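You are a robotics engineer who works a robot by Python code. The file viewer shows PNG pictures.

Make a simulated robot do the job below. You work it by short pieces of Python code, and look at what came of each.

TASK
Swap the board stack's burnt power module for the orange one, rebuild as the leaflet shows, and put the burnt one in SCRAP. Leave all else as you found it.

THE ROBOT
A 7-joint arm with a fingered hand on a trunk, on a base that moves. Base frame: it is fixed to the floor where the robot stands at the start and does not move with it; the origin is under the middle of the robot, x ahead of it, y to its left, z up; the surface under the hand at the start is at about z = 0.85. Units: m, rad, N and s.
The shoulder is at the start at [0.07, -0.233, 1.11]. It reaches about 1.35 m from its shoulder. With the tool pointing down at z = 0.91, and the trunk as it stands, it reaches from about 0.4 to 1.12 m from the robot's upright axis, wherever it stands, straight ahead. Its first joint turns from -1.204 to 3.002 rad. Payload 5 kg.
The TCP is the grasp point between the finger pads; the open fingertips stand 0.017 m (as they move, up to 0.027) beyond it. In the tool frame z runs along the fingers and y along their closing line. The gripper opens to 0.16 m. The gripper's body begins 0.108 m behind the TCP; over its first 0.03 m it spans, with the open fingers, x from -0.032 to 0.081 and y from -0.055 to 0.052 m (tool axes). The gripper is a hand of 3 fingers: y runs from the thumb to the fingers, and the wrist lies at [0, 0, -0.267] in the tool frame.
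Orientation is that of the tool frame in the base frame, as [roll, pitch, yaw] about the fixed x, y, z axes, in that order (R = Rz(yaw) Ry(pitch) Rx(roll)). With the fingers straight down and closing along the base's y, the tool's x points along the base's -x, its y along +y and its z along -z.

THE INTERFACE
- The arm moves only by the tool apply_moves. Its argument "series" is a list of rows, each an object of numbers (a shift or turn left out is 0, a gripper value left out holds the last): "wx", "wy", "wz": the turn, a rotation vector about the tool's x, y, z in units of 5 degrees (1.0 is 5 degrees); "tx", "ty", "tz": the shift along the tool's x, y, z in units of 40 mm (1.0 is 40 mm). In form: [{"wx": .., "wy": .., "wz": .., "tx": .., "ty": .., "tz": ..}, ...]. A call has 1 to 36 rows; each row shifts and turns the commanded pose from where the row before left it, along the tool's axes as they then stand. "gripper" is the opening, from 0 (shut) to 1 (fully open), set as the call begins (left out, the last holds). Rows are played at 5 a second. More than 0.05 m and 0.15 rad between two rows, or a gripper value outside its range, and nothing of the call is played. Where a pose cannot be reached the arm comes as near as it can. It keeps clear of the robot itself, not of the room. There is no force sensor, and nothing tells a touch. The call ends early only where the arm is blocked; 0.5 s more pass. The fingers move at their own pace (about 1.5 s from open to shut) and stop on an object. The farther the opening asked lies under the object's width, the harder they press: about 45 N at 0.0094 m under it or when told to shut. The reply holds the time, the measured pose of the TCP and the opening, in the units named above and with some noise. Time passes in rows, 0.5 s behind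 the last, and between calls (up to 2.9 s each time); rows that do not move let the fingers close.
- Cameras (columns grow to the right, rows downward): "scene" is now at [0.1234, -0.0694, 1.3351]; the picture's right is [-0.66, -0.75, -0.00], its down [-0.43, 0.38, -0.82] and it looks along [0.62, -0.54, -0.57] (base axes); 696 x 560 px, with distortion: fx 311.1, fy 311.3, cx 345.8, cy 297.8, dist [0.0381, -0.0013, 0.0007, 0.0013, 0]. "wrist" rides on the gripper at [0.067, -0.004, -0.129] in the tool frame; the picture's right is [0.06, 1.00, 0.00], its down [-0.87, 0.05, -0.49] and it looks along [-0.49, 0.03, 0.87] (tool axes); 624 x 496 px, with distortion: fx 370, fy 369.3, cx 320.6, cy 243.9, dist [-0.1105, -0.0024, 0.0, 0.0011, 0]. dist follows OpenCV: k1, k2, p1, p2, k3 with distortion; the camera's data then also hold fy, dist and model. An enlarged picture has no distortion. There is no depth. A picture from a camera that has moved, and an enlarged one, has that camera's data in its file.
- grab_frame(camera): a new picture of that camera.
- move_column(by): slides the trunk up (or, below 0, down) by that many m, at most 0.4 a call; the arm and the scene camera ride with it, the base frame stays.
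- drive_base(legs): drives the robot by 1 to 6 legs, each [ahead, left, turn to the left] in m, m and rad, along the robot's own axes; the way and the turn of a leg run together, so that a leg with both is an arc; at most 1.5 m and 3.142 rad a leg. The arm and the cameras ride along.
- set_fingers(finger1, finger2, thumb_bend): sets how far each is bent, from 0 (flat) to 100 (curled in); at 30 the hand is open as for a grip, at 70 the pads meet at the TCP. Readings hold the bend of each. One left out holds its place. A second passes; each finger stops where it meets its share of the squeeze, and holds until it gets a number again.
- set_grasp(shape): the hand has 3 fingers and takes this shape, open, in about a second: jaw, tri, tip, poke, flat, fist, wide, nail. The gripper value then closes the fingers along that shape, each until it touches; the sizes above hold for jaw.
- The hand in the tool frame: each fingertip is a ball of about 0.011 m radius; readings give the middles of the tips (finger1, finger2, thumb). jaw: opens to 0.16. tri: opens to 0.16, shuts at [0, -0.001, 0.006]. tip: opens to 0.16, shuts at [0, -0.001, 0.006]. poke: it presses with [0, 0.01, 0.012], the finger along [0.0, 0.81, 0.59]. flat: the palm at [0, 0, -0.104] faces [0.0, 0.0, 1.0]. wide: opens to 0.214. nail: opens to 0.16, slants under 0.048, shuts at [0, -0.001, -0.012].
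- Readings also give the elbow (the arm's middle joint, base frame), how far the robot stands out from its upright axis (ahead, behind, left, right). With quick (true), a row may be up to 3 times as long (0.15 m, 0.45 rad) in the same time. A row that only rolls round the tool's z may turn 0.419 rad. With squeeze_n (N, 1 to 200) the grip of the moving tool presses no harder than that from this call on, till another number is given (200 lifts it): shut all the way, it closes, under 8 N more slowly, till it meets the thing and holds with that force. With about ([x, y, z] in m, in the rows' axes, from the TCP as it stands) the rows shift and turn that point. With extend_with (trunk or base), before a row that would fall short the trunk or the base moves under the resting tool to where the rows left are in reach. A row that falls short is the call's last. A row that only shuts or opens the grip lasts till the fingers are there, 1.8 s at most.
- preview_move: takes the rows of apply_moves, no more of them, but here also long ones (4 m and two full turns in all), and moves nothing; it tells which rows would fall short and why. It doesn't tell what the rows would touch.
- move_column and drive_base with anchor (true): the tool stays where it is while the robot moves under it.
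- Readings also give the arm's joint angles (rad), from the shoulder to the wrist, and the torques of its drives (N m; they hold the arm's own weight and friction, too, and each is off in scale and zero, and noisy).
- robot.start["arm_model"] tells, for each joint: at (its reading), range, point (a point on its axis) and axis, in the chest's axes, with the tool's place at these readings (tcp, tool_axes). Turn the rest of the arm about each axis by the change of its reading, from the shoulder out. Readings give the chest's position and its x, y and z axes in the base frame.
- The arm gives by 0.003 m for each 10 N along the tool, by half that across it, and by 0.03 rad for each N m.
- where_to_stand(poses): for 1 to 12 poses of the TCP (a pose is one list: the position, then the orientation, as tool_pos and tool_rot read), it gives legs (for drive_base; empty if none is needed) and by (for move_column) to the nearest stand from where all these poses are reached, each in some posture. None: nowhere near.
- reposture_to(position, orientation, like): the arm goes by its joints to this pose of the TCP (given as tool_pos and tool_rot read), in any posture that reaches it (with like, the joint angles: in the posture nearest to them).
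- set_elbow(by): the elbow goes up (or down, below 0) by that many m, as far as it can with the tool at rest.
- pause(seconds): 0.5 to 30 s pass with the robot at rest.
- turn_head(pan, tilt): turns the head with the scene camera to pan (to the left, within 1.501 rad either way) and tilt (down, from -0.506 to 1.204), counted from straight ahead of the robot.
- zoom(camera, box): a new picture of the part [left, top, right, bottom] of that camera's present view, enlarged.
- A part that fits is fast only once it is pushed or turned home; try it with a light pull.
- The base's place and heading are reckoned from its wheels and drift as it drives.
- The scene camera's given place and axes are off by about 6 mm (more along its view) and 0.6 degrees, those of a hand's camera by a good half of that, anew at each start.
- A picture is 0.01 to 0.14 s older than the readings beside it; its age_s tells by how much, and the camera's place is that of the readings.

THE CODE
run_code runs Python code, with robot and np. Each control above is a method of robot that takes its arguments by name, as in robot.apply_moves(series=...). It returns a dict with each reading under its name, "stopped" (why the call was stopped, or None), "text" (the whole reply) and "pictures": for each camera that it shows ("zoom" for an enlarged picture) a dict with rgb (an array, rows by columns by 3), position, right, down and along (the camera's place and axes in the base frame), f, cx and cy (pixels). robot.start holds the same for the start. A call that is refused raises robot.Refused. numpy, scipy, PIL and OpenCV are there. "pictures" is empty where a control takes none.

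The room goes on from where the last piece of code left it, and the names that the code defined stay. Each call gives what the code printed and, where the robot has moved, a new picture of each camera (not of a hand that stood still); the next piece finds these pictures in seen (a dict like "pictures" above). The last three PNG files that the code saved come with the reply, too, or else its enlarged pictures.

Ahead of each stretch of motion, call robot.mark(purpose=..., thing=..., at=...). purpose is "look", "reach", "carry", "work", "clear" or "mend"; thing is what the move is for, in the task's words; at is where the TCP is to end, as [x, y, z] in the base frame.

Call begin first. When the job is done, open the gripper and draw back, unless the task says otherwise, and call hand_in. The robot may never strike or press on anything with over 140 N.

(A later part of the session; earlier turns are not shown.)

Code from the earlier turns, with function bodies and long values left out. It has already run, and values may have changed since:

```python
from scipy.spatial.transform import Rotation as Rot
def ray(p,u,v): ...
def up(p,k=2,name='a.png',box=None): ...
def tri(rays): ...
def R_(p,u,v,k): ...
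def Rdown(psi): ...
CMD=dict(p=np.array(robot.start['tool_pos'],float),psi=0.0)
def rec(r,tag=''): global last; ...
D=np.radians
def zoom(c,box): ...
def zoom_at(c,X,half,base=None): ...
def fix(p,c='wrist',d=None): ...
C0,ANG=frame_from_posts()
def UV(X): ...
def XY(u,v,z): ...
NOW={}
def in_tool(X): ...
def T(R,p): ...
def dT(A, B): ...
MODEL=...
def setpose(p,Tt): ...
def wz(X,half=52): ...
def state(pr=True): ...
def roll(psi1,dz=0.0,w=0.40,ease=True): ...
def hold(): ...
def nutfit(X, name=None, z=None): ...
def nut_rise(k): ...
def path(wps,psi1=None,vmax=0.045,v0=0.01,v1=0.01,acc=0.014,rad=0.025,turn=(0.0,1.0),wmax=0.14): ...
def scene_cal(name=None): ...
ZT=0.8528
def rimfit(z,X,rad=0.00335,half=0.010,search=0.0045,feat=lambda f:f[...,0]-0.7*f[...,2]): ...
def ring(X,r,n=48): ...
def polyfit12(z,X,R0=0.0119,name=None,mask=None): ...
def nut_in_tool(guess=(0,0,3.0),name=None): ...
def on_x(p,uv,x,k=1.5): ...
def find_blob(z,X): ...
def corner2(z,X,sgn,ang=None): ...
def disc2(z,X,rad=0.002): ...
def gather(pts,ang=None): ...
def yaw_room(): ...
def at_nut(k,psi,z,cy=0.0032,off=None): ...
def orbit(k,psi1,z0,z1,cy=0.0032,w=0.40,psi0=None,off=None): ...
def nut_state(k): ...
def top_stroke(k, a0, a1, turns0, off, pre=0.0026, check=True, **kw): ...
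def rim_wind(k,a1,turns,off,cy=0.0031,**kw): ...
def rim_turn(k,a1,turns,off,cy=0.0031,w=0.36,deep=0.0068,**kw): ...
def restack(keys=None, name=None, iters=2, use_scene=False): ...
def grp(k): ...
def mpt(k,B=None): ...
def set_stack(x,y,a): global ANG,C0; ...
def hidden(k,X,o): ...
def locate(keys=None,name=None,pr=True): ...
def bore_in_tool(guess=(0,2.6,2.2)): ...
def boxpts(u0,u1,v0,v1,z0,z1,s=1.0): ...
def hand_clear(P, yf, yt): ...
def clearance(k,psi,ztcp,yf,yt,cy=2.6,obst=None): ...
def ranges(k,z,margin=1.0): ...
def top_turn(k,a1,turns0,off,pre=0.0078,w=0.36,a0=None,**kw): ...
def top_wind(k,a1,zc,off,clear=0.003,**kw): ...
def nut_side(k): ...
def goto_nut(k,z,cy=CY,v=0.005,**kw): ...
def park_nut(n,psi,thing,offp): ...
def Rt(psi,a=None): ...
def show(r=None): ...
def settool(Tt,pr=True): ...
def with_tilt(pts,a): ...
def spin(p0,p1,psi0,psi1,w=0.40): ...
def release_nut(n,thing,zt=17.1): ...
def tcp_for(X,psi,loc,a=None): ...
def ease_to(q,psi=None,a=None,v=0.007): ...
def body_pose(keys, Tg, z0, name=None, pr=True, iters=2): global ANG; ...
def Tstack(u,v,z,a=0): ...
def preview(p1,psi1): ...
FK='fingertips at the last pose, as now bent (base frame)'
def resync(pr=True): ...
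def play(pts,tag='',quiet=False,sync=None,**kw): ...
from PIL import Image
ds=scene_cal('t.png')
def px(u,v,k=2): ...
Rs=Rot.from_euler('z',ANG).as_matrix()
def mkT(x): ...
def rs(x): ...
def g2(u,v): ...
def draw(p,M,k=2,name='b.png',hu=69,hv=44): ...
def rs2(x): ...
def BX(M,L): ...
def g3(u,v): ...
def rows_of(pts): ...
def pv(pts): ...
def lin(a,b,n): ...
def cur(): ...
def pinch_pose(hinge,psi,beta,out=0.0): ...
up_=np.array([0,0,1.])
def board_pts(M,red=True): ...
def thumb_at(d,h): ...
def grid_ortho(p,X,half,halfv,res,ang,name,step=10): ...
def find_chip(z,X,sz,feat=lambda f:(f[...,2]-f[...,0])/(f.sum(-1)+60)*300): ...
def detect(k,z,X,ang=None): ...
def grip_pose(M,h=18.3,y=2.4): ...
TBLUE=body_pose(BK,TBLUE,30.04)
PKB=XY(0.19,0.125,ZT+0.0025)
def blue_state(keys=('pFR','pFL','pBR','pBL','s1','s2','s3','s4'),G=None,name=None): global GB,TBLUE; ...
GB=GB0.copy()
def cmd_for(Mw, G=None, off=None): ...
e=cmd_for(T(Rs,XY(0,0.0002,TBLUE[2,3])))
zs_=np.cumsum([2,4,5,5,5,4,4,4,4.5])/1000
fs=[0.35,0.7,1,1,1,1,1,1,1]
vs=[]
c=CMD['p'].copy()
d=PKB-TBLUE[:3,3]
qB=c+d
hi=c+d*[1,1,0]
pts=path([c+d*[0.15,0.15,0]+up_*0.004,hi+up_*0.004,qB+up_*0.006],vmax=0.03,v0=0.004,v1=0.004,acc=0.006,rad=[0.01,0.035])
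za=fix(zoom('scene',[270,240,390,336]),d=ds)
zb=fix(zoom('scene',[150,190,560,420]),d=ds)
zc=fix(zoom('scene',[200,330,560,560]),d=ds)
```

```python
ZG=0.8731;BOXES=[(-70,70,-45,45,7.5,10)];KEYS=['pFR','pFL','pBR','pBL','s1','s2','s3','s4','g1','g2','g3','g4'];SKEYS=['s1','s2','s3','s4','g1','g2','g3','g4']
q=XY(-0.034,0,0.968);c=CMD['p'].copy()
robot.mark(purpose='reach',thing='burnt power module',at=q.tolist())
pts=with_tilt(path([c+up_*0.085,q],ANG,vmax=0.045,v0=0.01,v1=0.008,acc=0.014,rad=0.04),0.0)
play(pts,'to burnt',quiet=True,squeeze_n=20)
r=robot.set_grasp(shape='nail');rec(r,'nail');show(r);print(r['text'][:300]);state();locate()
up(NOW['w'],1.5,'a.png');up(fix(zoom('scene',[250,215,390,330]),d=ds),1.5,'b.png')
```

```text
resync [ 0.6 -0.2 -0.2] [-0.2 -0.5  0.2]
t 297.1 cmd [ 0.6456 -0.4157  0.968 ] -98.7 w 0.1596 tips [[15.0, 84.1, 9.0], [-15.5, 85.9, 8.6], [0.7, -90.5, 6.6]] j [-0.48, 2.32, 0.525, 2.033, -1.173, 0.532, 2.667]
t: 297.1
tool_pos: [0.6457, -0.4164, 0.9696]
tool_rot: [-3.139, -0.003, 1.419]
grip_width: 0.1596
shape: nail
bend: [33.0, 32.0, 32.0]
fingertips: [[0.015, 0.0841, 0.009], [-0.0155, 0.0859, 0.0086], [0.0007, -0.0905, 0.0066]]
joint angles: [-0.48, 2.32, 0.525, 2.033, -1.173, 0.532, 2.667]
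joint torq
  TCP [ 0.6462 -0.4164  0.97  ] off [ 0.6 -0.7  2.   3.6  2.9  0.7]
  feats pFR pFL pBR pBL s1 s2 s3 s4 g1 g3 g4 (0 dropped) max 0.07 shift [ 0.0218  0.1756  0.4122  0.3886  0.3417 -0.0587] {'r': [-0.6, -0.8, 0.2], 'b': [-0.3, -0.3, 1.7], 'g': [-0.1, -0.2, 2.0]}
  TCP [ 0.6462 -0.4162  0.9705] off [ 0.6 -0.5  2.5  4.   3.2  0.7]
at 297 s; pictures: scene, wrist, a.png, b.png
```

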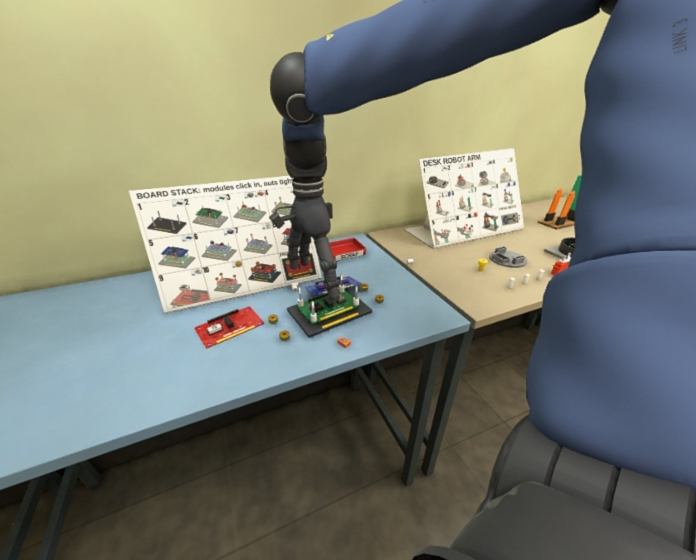

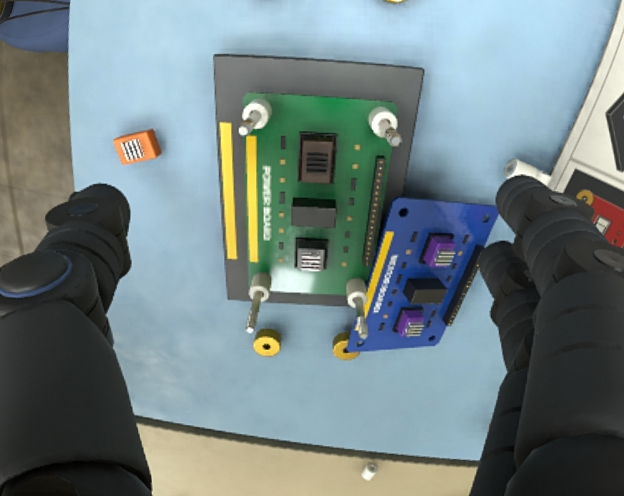

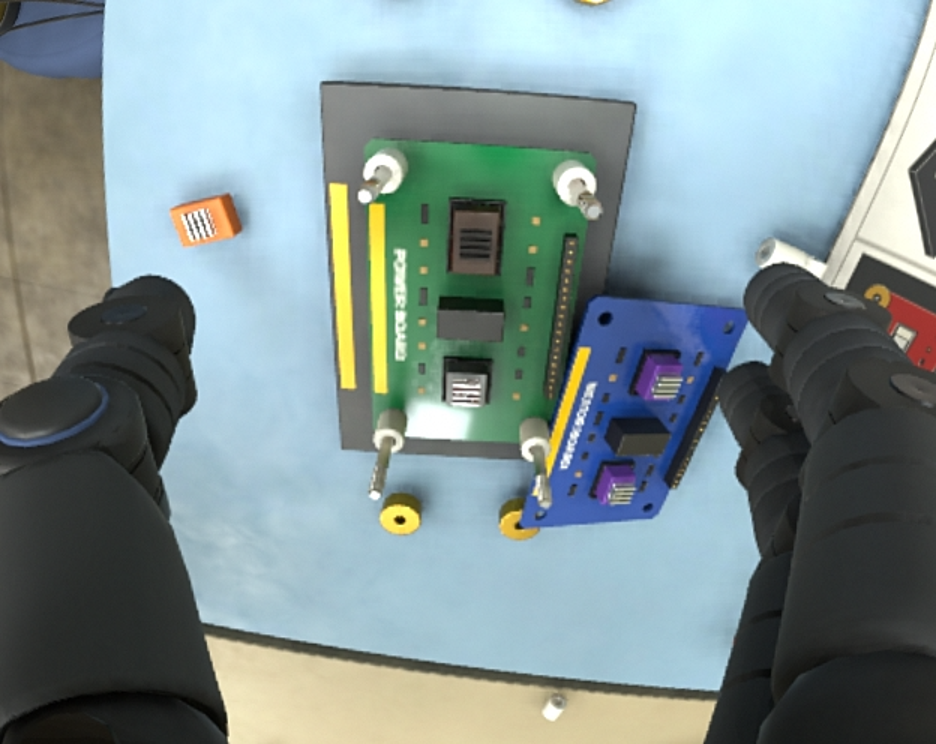

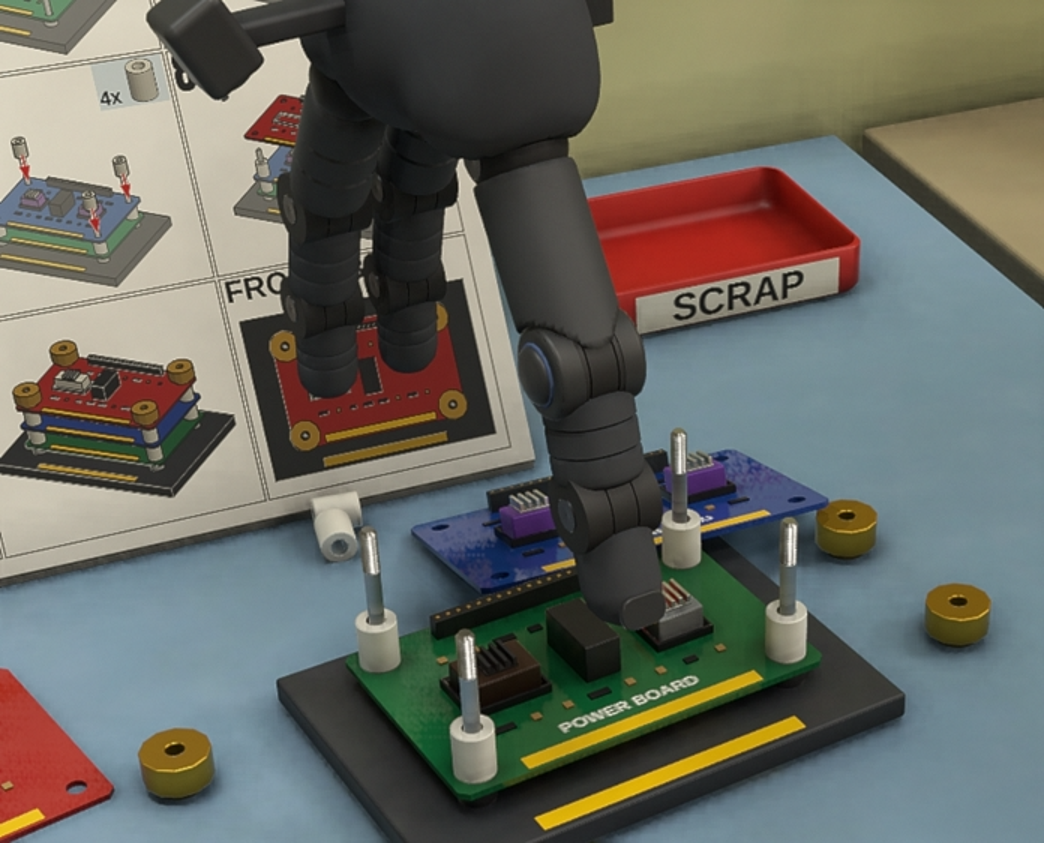

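```python
WO=dict(T=NOW['T'].copy())
X=XY(-0.034,0,ZG+0.011);zm=wz(X);WO['burnt']=zm
a=grid_ortho(zm,X,0.022,0.016,0.00004,ANG,'a.png',step=2)
ds=scene_cal();zs=fix(zoom('scene',[290,285,406,378]),d=ds)
zs1=fix(zoom_at('scene',X,58),d=ds);WO['sb']=zs1
up(zs1['rgb'][180:380,220:480],5,'b.png')
X=np.array([0.517,-0.402,ZT+0.011]);zo=wz(X);WO['orange']=zo
grid_ortho(zo,X,0.022,0.022,0.00005,ANG,'c.png',step=2)
WO['blue']=wz(XY(0.055,0.095,0.865),110);WO['s12']=wz(XY(-0.04,0.15,0.86));WO['s4']=wz(XY(0.345,0.1,0.86))
```

```text
scene [-3.3517 -1.005   4.9141  3.3076 -3.8295  0.1975] 0.5273948160814825
at 297 s; pictures: a.png, b.png, c.png
```

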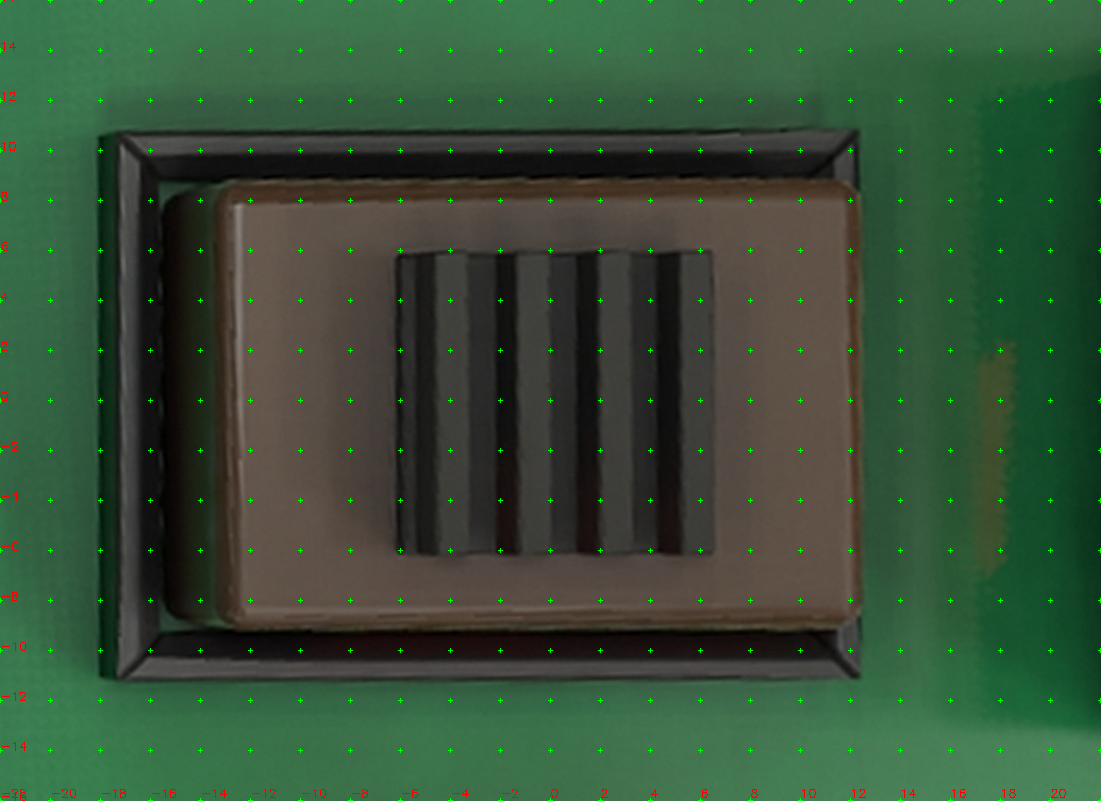

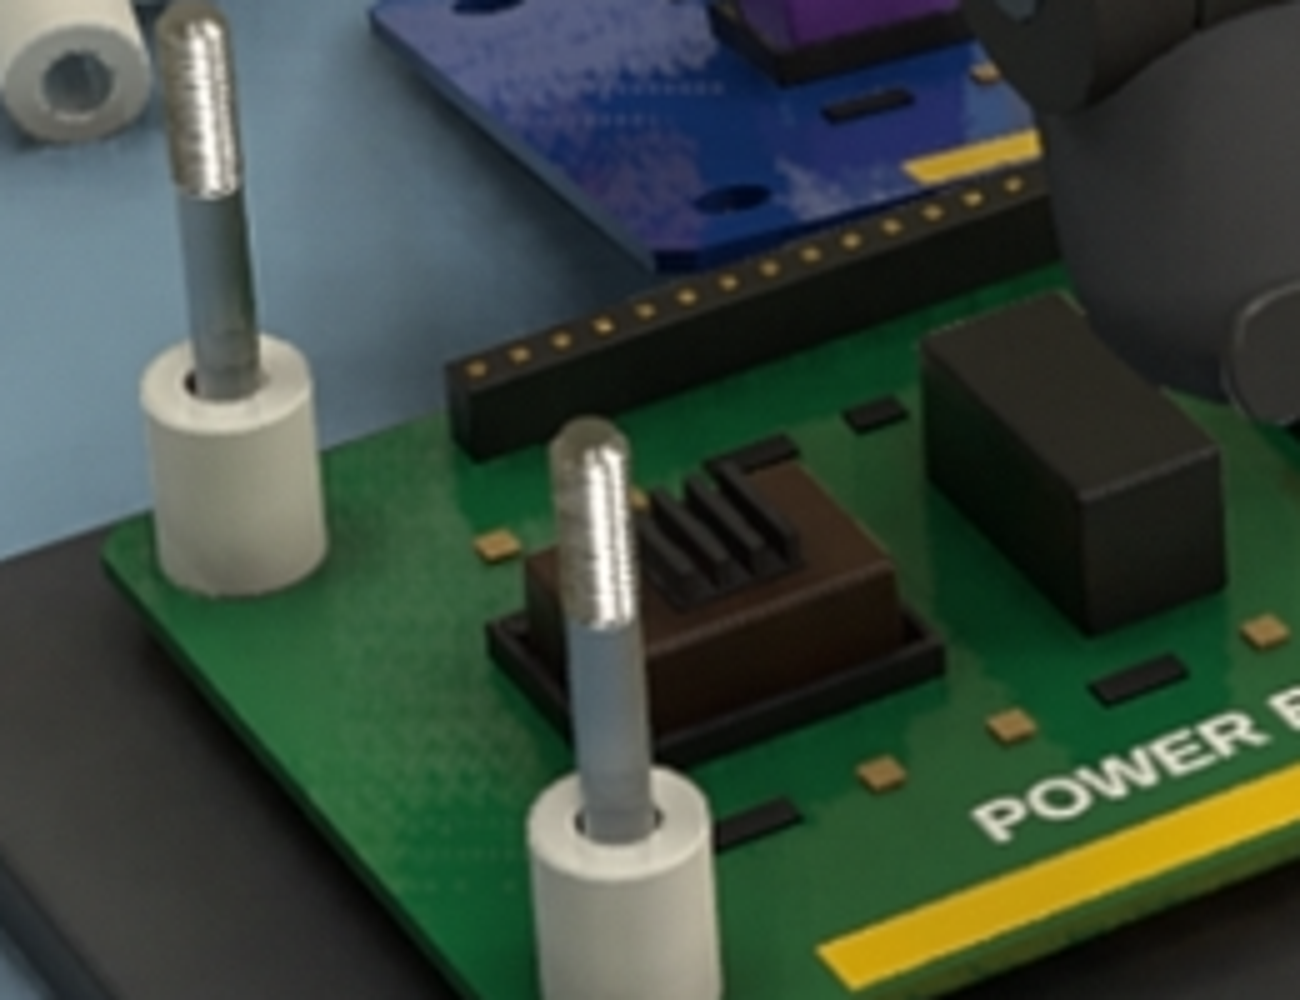

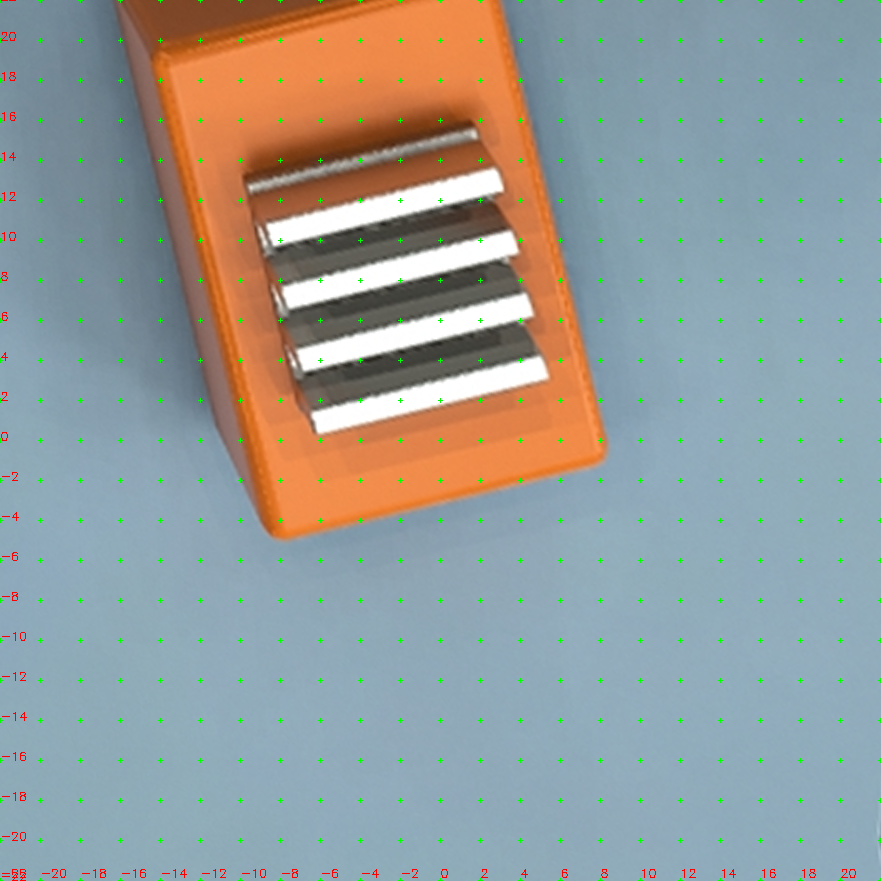

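```python
q=XY(-0.0345,0,0.953)
play(ease_to(q-NOW['off'],v=0.003),'nail narrow',gripper=0.028/0.16);state();locate()
up(setpose(zoom('wrist',[200,140,440,330]),NOW['T']),2,'a.png');up(fix(zoom_at('scene',NOW['p']-up_*0.01,50),d=ds),2,'b.png')
```

```text
t 299.0 cmd [ 0.6451 -0.4147  0.9505] -98.7 w 0.0476 tips [[14.8, 28.4, -11.3], [-14.4, 28.0, -11.8], [0.1, -40.9, -4.1]] j [-0.503, 2.313, 0.52, 2.046, -1.152, 0.503, 2.683]
  TCP [ 0.6454 -0.4148  0.951 ] off [ 0.3 -0.1  0.5  3.7  4.3  1.3]
  feats pFR pFL pBR s2 s3 g1 g3 g4 (0 dropped) max 0.07 shift [ 0.0671  0.0578  0.5845  0.1011 -0.6402 -0.7906] {'r': [-0.6, -0.8, 0.2], 'b': [-0.3, -0.3, 1.7], 'g': [-0.1, -0.2, 2.3]}
  TCP [ 0.6454 -0.4147  0.9516] off [ 0.3 -0.1  1.1  3.8  3.7  0.5]
at 299 s; pictures: scene, wrist, a.png, b.png
```

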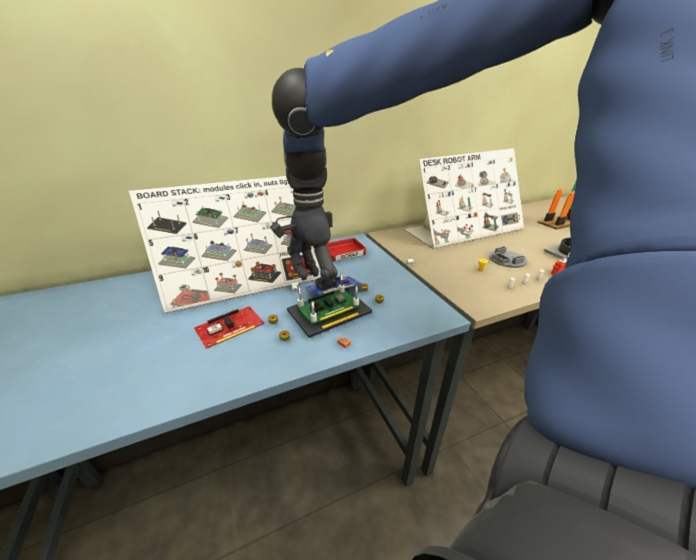

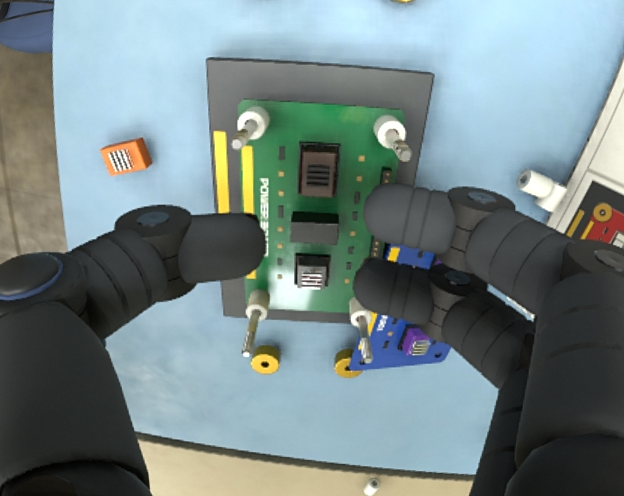

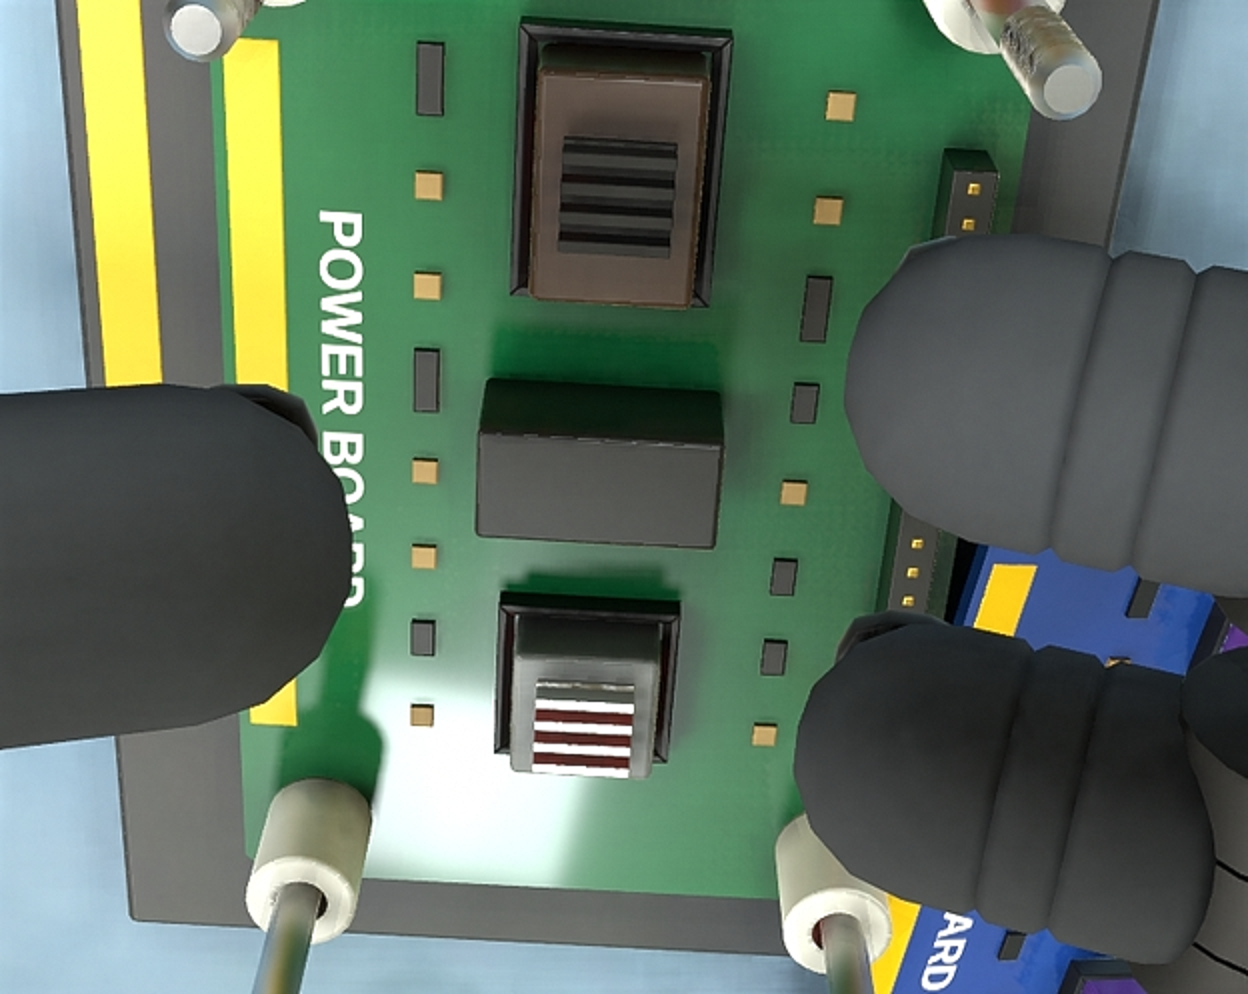

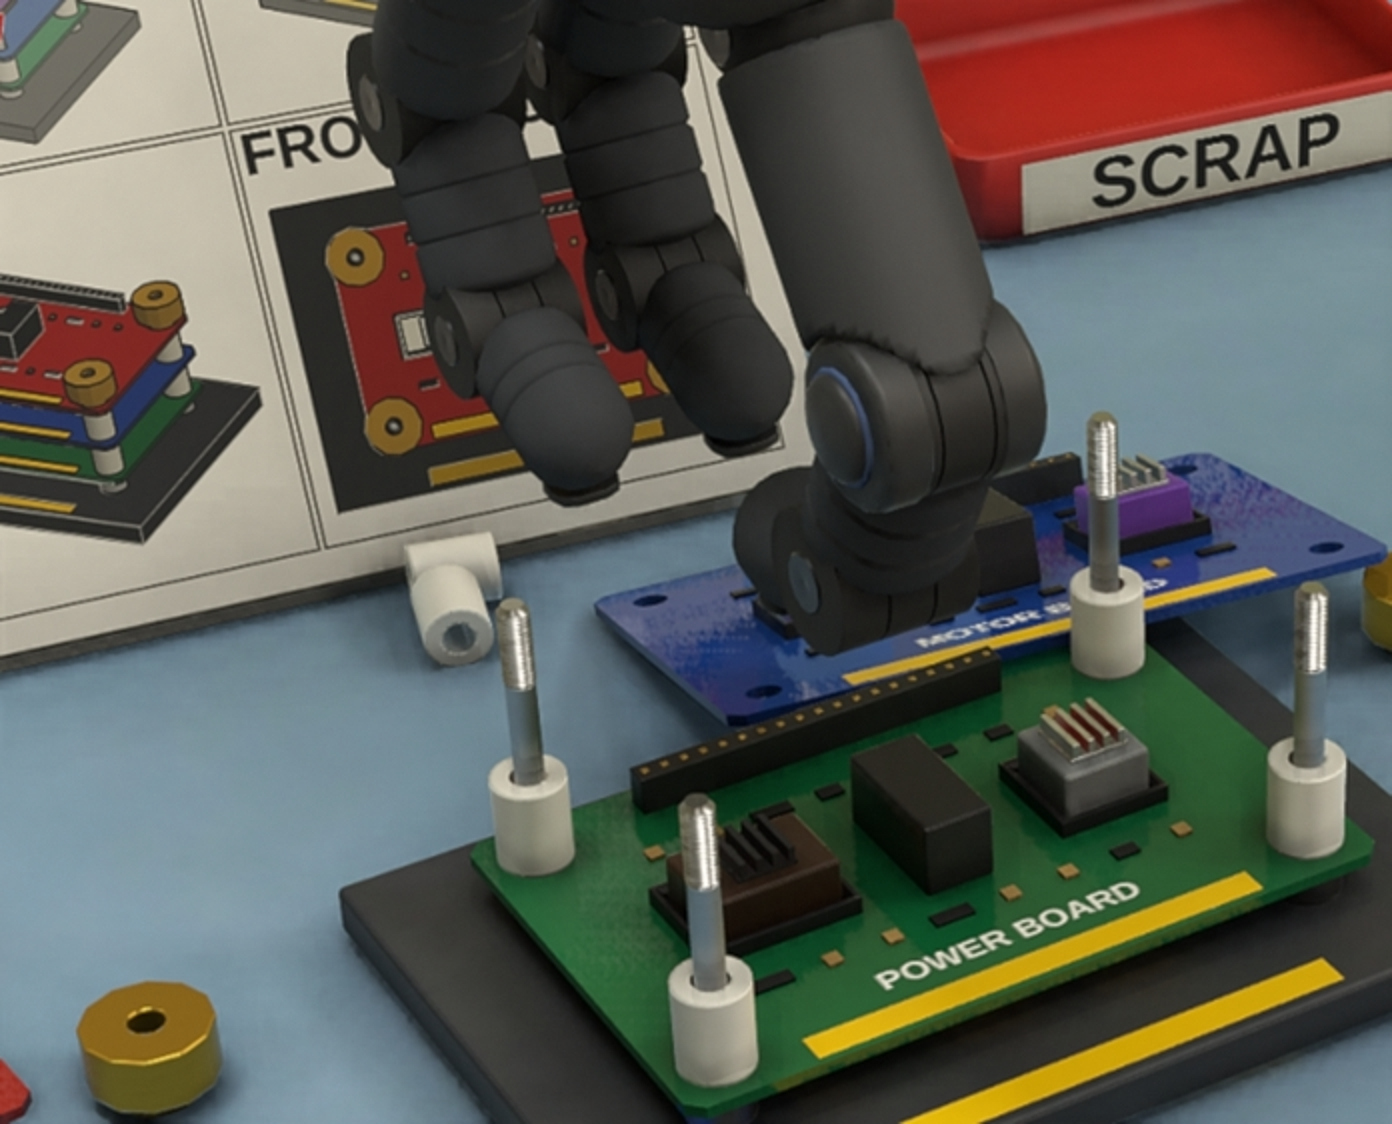

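```python
print(np.array(robot.preview_move(series=[dict(tx=0.0)])[FK])@np.eye(3), [in_tool(x).round(1) for x in robot.preview_move(series=[dict(tx=0.0)])[FK]])
state();locate(pr=False)
zh=fix(zoom_at('scene',NOW['p']+up_*0.03,58),d=ds);up(zh,2,'a.png')
up(NOW['w'],2,'b.png')
zo2=fix(zoom_at('scene',np.array([0.527,-0.40,0.86]),58),d=ds);up(zo2['rgb'][220:340,280:420],8,'c.png')
```

```text
[[ 0.672 -0.403  0.963]
 [ 0.667 -0.433  0.963]
 [ 0.615 -0.41   0.965]] [array([ 15.7,  24.4, -11.4]), array([-14.7,  24. , -11.5]), array([  0.1, -30.9, -13.3])]
  TCP [ 0.6454 -0.4148  0.951 ] off [ 0.3 -0.1  0.5  3.7  4.3  1.3]
at 299 s; pictures: scene, wrist, a.png, b.png, c.png
```

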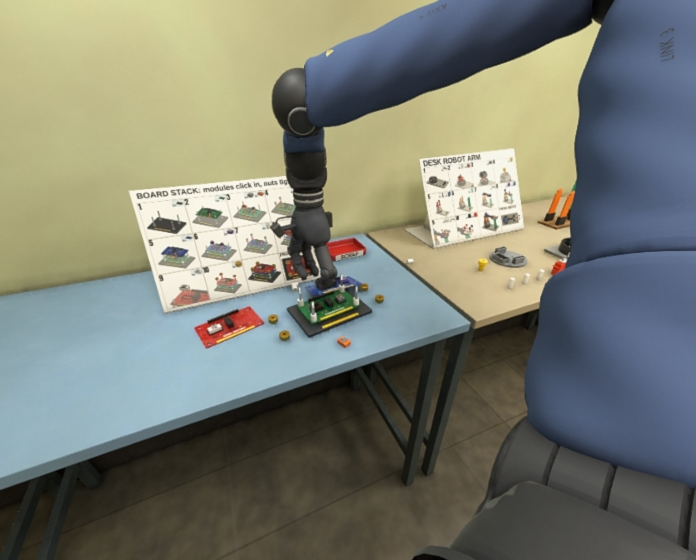

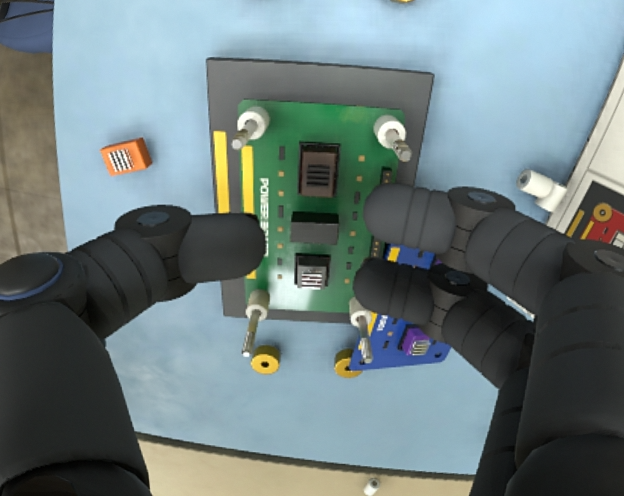

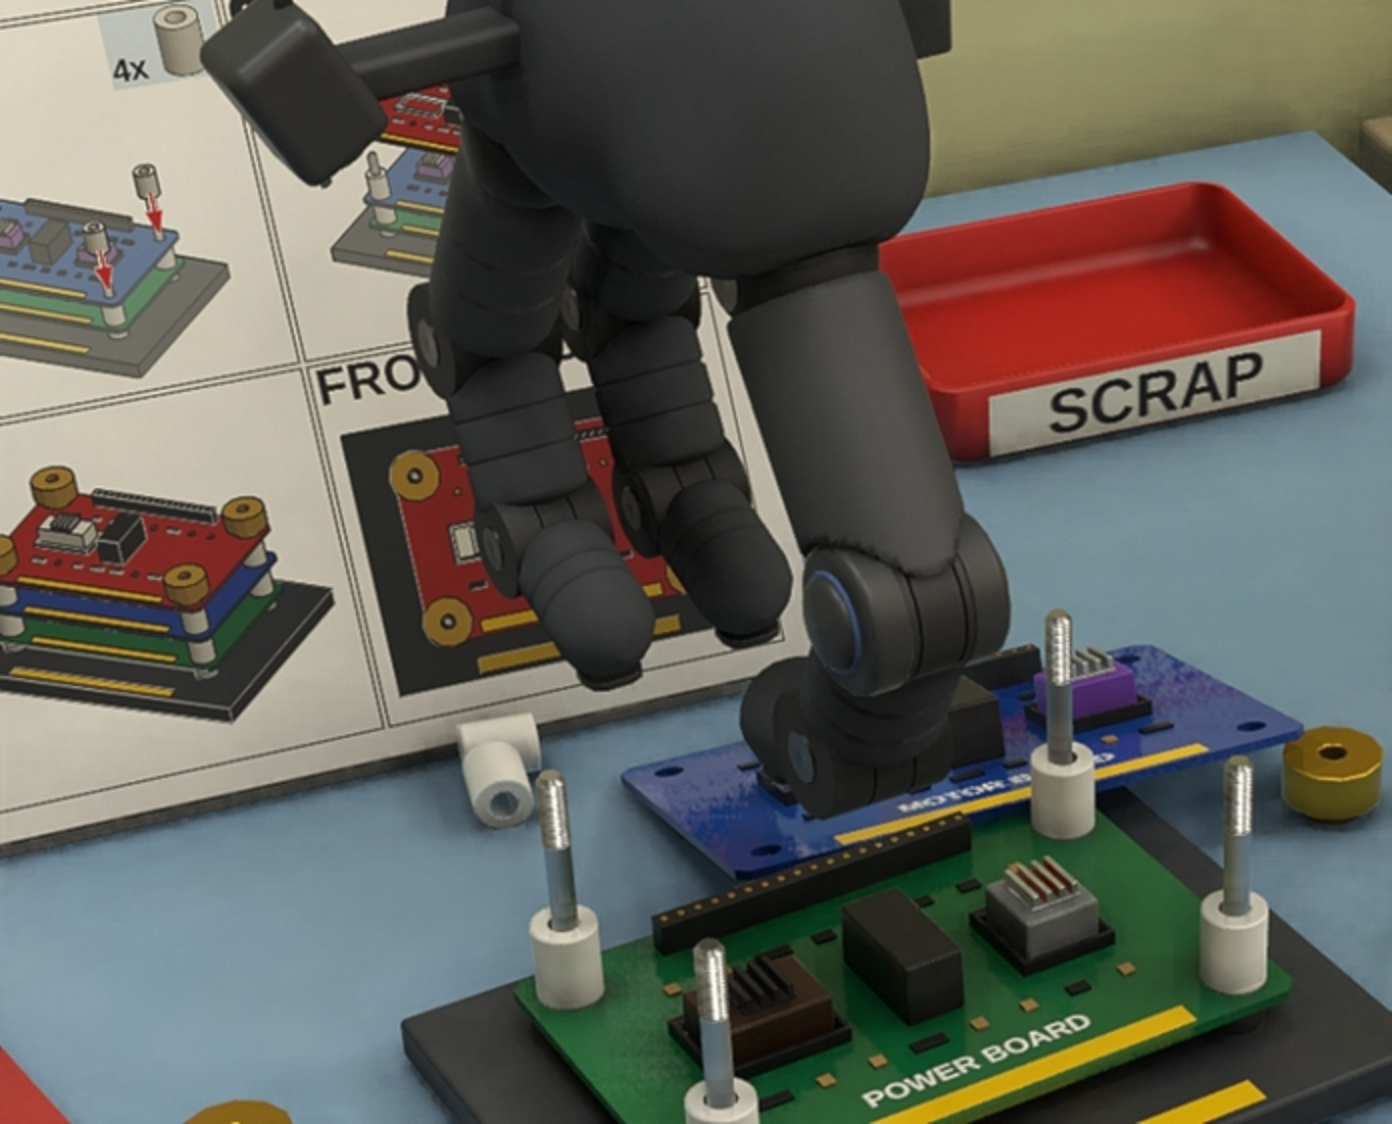

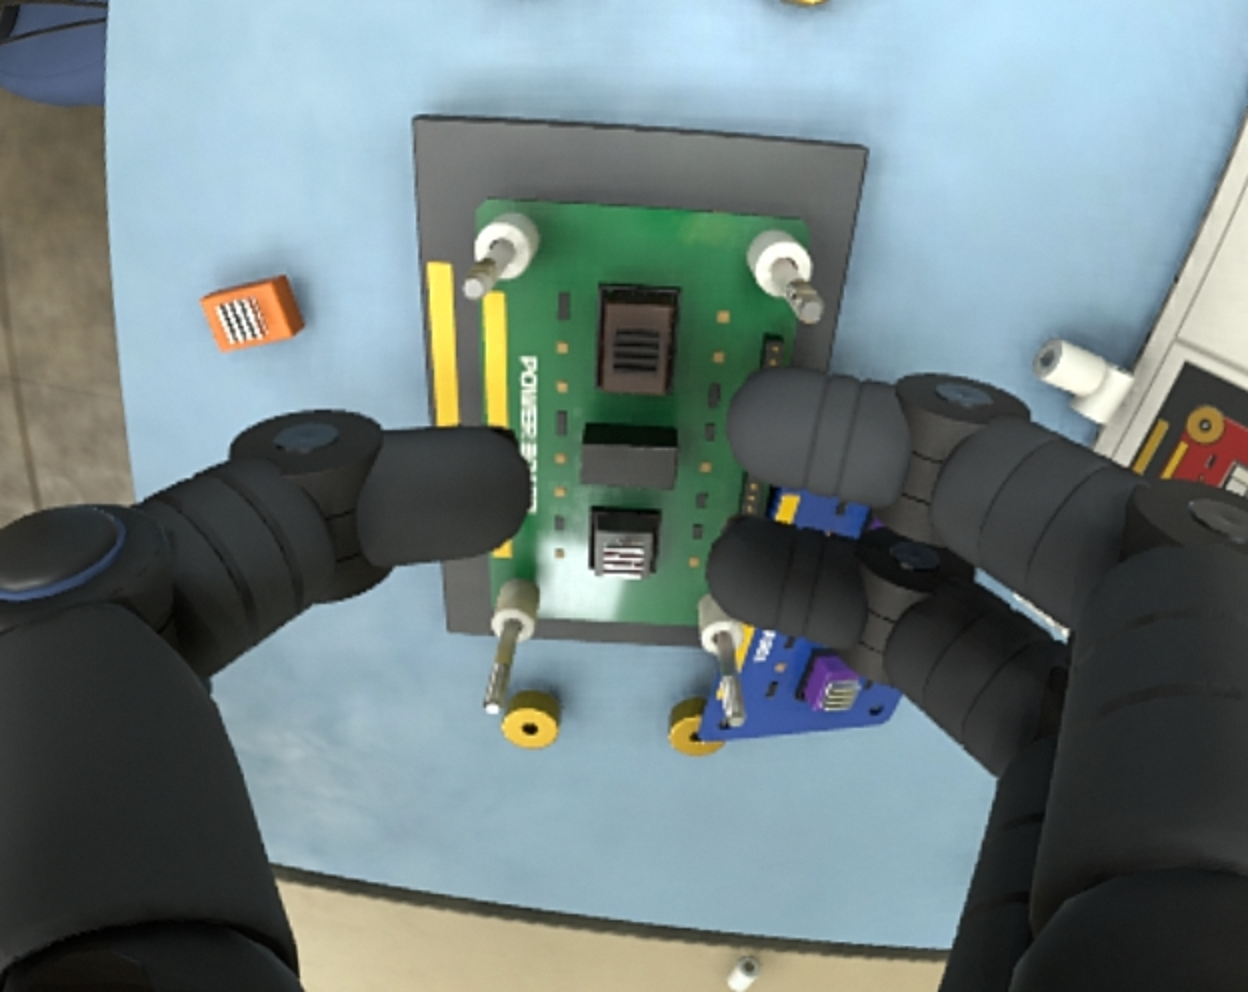

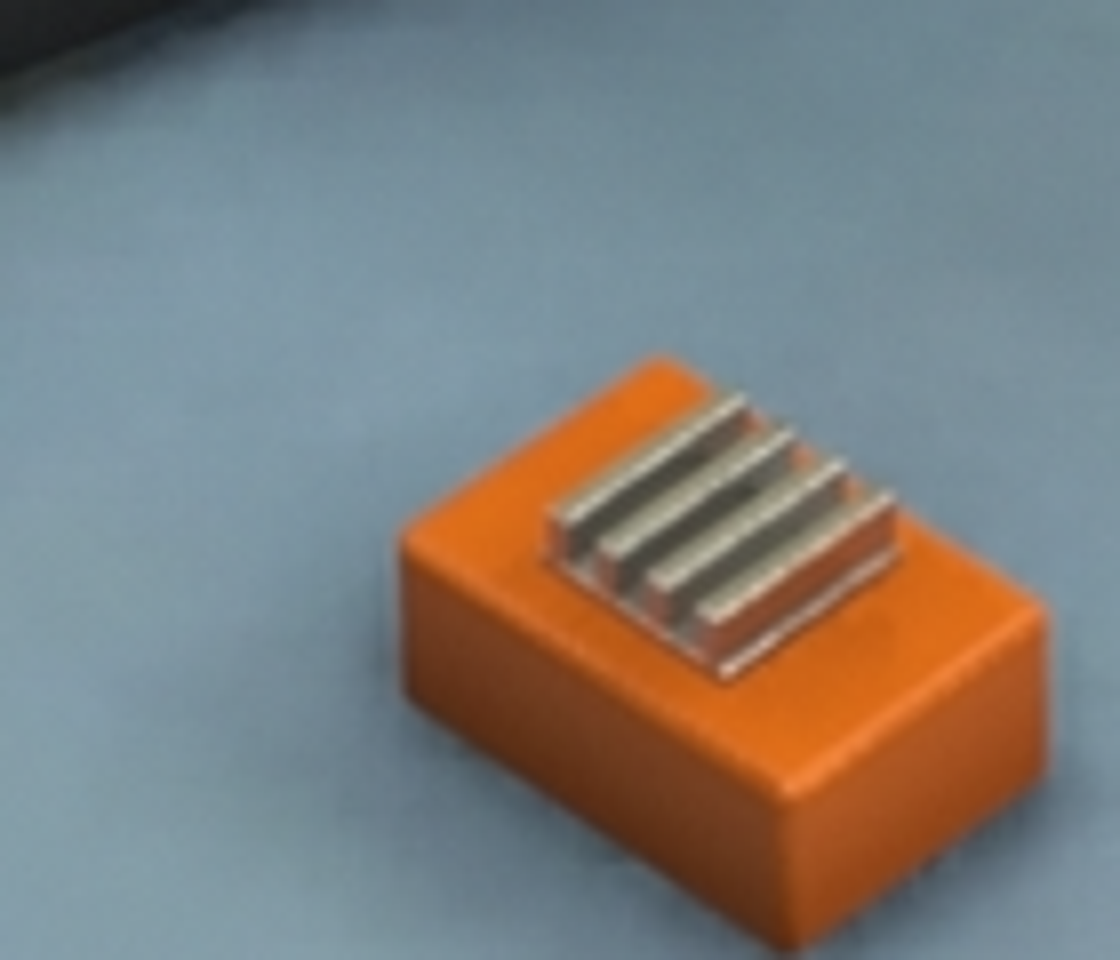

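```python
w=setpose(NOW['w'],NOW['T'])
for n,a,b in [('f1 DIP',(497,552),(963,397)),('f1 PIP',(425,342),(1222,520)),('th IP',(799,762),(305,438)),('th MP',(831,620),(50,548)),('f2 DIP',(629,497),(913,555))]:
    X,e=tri([R_(zh,*a,2),R_(w,*b,2)]);print(n,in_tool(X).round(1),np.round(np.array(e)*1000,2))
def RZ(p,u,v,k,x0,y0): return ray(p,(u+.5)/k-.5+x0,(v+.5)/k-.5+y0)
def vert(p,bot,top,z0):
    o,d=bot;B=o+d*(z0-o[2])/d[2];o,d=top;t=((B-o)[:2]@d[:2])/(d[:2]@d[:2]);return B,(o+t*d)[2]-z0
for bt,tp in [((793,952),(790,795)),((403,695),(400,538)),((1048,768),(1050,608))]:
    B,h=vert(zo2,RZ(zo2,*bt,8,280,220),RZ(zo2,*tp,8,280,220),ZT);print('orange',UV(B).round(1),round(h*1000,1))
zs1=WO['sb']
for n,uv,ab in [('burnt FR top',(897,560),(-21.5,-9.2)),('burnt BL top',(527,563),(-47.5,8.8)),('burnt BR top',(795,460),(-21.5,8.8)),('block FL top',(1083,495),(-7,-14.2)),('block FL bot',(1090,634),(-7,-14.2)),('sock FR top',(945,637),(-19,-11.7)),('sock FR bot',(945,672),(-19,-11.7))]:
    o,d=RZ(zs1,*uv,5,220,180);B=XY(ab[0]/1000,ab[1]/1000,0);t=((B-o)[:2]@d[:2])/(d[:2]@d[:2]);print(n,(UV(o+t*d)-[0,0,ZG*1000]).round(1))
for g in (0.0,0.01,0.018,0.028,0.04,0.05):
    try:
        r=robot.preview_move(series=[dict(tx=0.0)],gripper=g/0.16);print(g,[in_tool(x).round(1).tolist() for x in r[FK]])
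    except Exception as e: print(e);break
print(r['text'])
```

```text
f1 DIP [ 25.   50.8 -18.9] [0.11 0.11]
f1 PIP [ 28.3  66.7 -59. ] [0.28 0.28]
th IP [ 12.6 -53.1 -21.3] [0.39 0.39]
th MP [ 14.4 -70.7 -59.1] [0.45 0.45]
f2 DIP [ -2.4  47.6 -24.3] [0.58 0.58]
orange [ -36.  -136.9  852.8] 9.8
orange [ -42.3 -112.6  852.8] 9.8
orange [ -19.5 -132.9  852.8] 10.0
burnt FR top [-21.7  -9.1  11. ]
burnt BL top [-46.6   8.4   9.7]
burnt BR top [-21.5   8.8  10.2]
block FL top [ -7.  -14.2  15. ]
block FL bot [ -6.9 -14.3   0.9]
sock FR top [-19.  -11.7   3.8]
sock FR bot [-19.1 -11.6   0.2]
0.0 [[15.7, 24.4, -11.5], [-14.7, 24.0, -11.6], [0.2, -30.9, -13.3]]
0.01 [[15.7, 24.4, -11.5], [-14.7, 24.0, -11.6], [0.2, -30.9, -13.3]]
0.018 [[15.7, 24.4, -11.5], [-14.7, 24.0, -11.6], [0.2, -30.9, -13.3]]
0.028 [[15.7, 24.4, -11.5], [-14.7, 24.0, -11.6], [0.2, -30.9, -13.3]]
0.04 [[15.7, 24.4, -11.5], [-14.7, 24.0, -11.6], [0.2, -30.9, -13.3]]
0.05 [[15.7, 24.4, -11.5], [-14.7, 24.0, -11.6], [0.2, -30.9, -13.3]]
every row is in reach
fingertips at the last pose, as now bent (base frame): [[0.672, -0.403, 0.963], [0.667, -0.433, 0.963], [0.615, -0.41, 0.965]]
at 299 s; pictures: scene, wrist
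```

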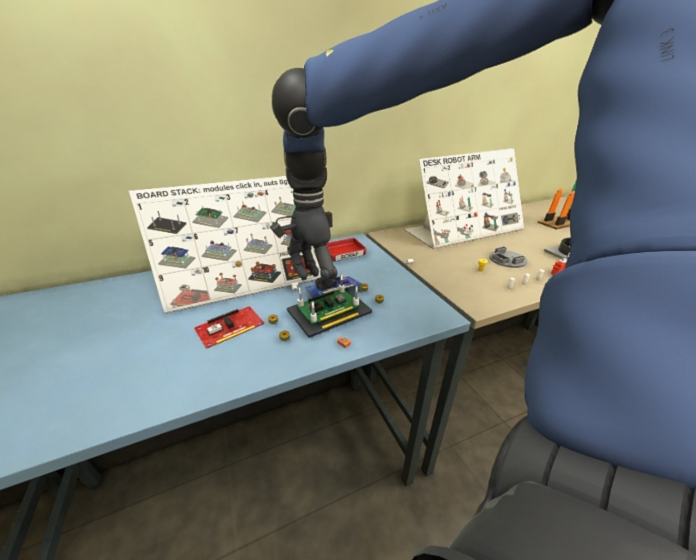

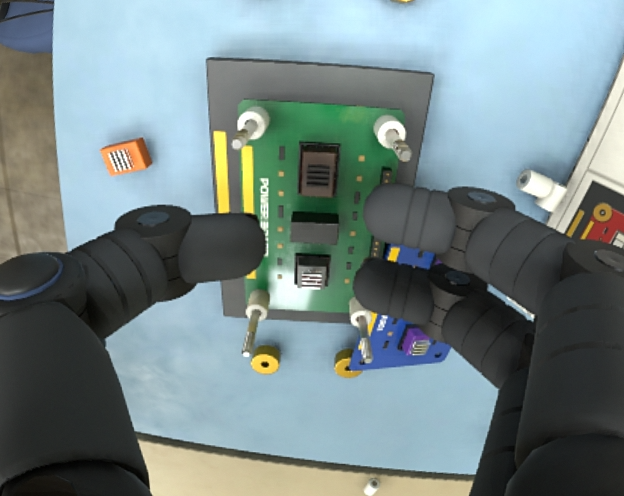

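```python
def finger_dist(P,x,y,thumb=False,zc=None):
    # distance (mm) of tool-frame points from one finger in the jaw shape: ball, end link, knuckle, middle link, nail
    if thumb: zc=4.7 if zc is None else zc;r=11.5;t=np.radians(26.5+(27.4+y)*0.7);sg=-1;al,do,L=8.5,10.8,23.6
    else: zc=5.9 if zc is None else zc;r=10.6;t=np.radians(47.5+(26-y)*0.5);sg=1;al,do,L=7.5,9.6,26
    a=np.array([0,-sg*np.sin(t),np.cos(t)]);d=np.array([0,sg*np.cos(t),np.sin(t)]);Q=P-np.array([x,y,zc])
    s=np.clip(Q@a,-L,0);d1=np.linalg.norm(Q-s[:,None]*a,axis=1)-(r-s/L*0.9)
    K=Q+L*a;e=np.stack([np.hypot(K[:,1],K[:,2])-(r+0.5),np.abs(K[:,0])-(r+0.8)],1);d2=np.linalg.norm(np.maximum(e,0),axis=1)+np.minimum(e.max(1),0)
    m=np.array([0,sg*np.sin(D(18)),-np.cos(D(18))]);s=np.clip(K@m,0,45);d3=np.linalg.norm(K-s[:,None]*m,axis=1)-(r+1.3)
    b=np.abs(np.stack([Q[:,0],Q@a-(al-9),Q@d-(do+0.3)],1))-np.array([6.8,9,0.8]);dn=np.linalg.norm(np.maximum(b,0),axis=1)+np.minimum(b.max(1),0)
    return np.minimum(np.minimum(d1,d2),np.minimum(d3,dn))
def cyl(u,v,r,z0,z1,top=True):
    t=np.linspace(0,2*np.pi,36,endpoint=False);return np.array([(u+r*np.cos(a),v+r*np.sin(a),z) for a in t for z in np.linspace(z0,z1,int(z1-z0)+1)])
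OBG=dict(post=np.concatenate([cyl(-60,s*35,3,17,54) for s in(-1,1)]),sp=np.concatenate([cyl(-60,s*35,7,0,17.5) for s in(-1,1)]),head=boxpts(-38,38,36,40.5,0,8),block=boxpts(-7.2,7,-14.2,14,0,15),sock=boxpts(-50,-19,-11.7,11.3,0,3.8))
MODP=boxpts(-47.5,-21.5,-9.2,8.8,0,10,0.5)
def close_on(Pt,x,thumb):
    ys=np.arange(30,8,-0.2)*(-1 if thumb else 1)
    for y in ys:
        if finger_dist(Pt,x,y,thumb).min()<0: return y
    return ys[-1]
for th in (0,6,9,12,15):
  for du in (-1.5,0,1.5):
    R=Rdown(D(-th));t=np.array([-34.5+du,-0.2,18.8]);Pm=(MODP-t)@R
    ys=[close_on(Pm,15,0),close_on(Pm,-15,0),close_on(Pm,0,1)]
    out={}
    for k,O in OBG.items():
        Pt=(O-t)@R;out[k]=[round(min(finger_dist(Pt,x,y,tb).min() for x,y,tb in zip((15,-15,0),yy,(0,0,1))),1) for yy in (ys,(24.5,24.5,-25.5))]
    print(th,du,np.round(ys,1),{k:[float(x) for x in v] for k,v in out.items()})
```

```text
0 -1.5 [ 18.4  19.  -19.6] {'post': [-5.4, -5.1], 'sp': [-5.6, -7.7], 'head': [3.7, 0.7], 'block': [4.0, 6.6], 'sock': [0.9, 5.3]}
0 0 [ 18.8  18.8 -19.6] {'post': [-3.9, -3.6], 'sp': [-4.7, -6.5], 'head': [3.8, 0.7], 'block': [2.5, 5.4], 'sock': [1.1, 5.3]}
0 1.5 [ 19.   18.4 -19.6] {'post': [-2.4, -2.4], 'sp': [-3.6, -5.1], 'head': [4.0, 0.7], 'block': [1.0, 4.3], 'sock': [0.9, 5.3]}
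6 -1.5 [ 17.6  20.4 -19.8] {'post': [-1.8, -1.4], 'sp': [-3.8, -5.1], 'head': [3.8, 1.5], 'block': [2.0, 3.6], 'sock': [1.0, 3.9]}
6 0 [ 17.6  20.  -19.8] {'post': [-0.4, -0.2], 'sp': [-2.5, -3.7], 'head': [4.1, 1.0], 'block': [0.5, 2.5], 'sock': [0.9, 4.0]}
6 1.5 [ 17.6  19.2 -19.8] {'post': [1.1, 1.2], 'sp': [-1.3, -2.2], 'head': [4.3, 0.3], 'block': [-1.1, 1.4], 'sock': [0.7, 4.3]}
9 -1.5 [ 17.   21.  -19.8] {'post': [-0.2, 0.3], 'sp': [-2.6, -3.6], 'head': [3.9, 0.6], 'block': [0.9, 2.1], 'sock': [0.9, 3.3]}
9 0 [ 17.   20.4 -19.8] {'post': [1.3, 1.8], 'sp': [-1.3, -2.1], 'head': [4.3, 0.1], 'block': [-0.6, 1.0], 'sock': [0.7, 3.5]}
9 1.5 [ 17.   19.4 -19.8] {'post': [2.8, 3.2], 'sp': [-0.0, -0.7], 'head': [4.3, -0.1], 'block': [-2.2, -0.1], 'sock': [0.6, 3.9]}
12 -1.5 [ 16.4  21.6 -20. ] {'post': [0.4, 0.4], 'sp': [-1.4, -2.0], 'head': [4.1, -0.1], 'block': [-0.2, 0.6], 'sock': [0.8, 2.7]}
12 0 [ 16.4  20.8 -20. ] {'post': [1.9, 1.9], 'sp': [-0.1, -0.6], 'head': [4.5, -0.3], 'block': [-1.8, -0.6], 'sock': [0.7, 3.1]}
12 1.5 [ 16.4  19.6 -20. ] {'post': [3.4, 3.4], 'sp': [1.3, 0.9], 'head': [4.1, -0.5], 'block': [-3.3, -1.6], 'sock': [0.6, 3.7]}
15 -1.5 [ 15.8  22.  -20.4] {'post': [-1.6, -1.6], 'sp': [-0.2, -0.5], 'head': [4.5, -0.4], 'block': [-1.4, -0.9], 'sock': [0.7, 2.3]}
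15 0 [ 15.8  21.  -20.4] {'post': [-0.1, -0.2], 'sp': [1.2, 0.8], 'head': [4.2, -0.7], 'block': [-2.9, -2.1], 'sock': [0.6, 2.8]}
15 1.5 [ 15.8  19.6 -20.4] {'post': [1.3, 1.3], 'sp': [2.5, 2.2], 'head': [3.8, -0.9], 'block': [-4.4, -3.1], 'sock': [0.6, 3.5]}
at 299 s; pictures: none, as the robot has not moved
```

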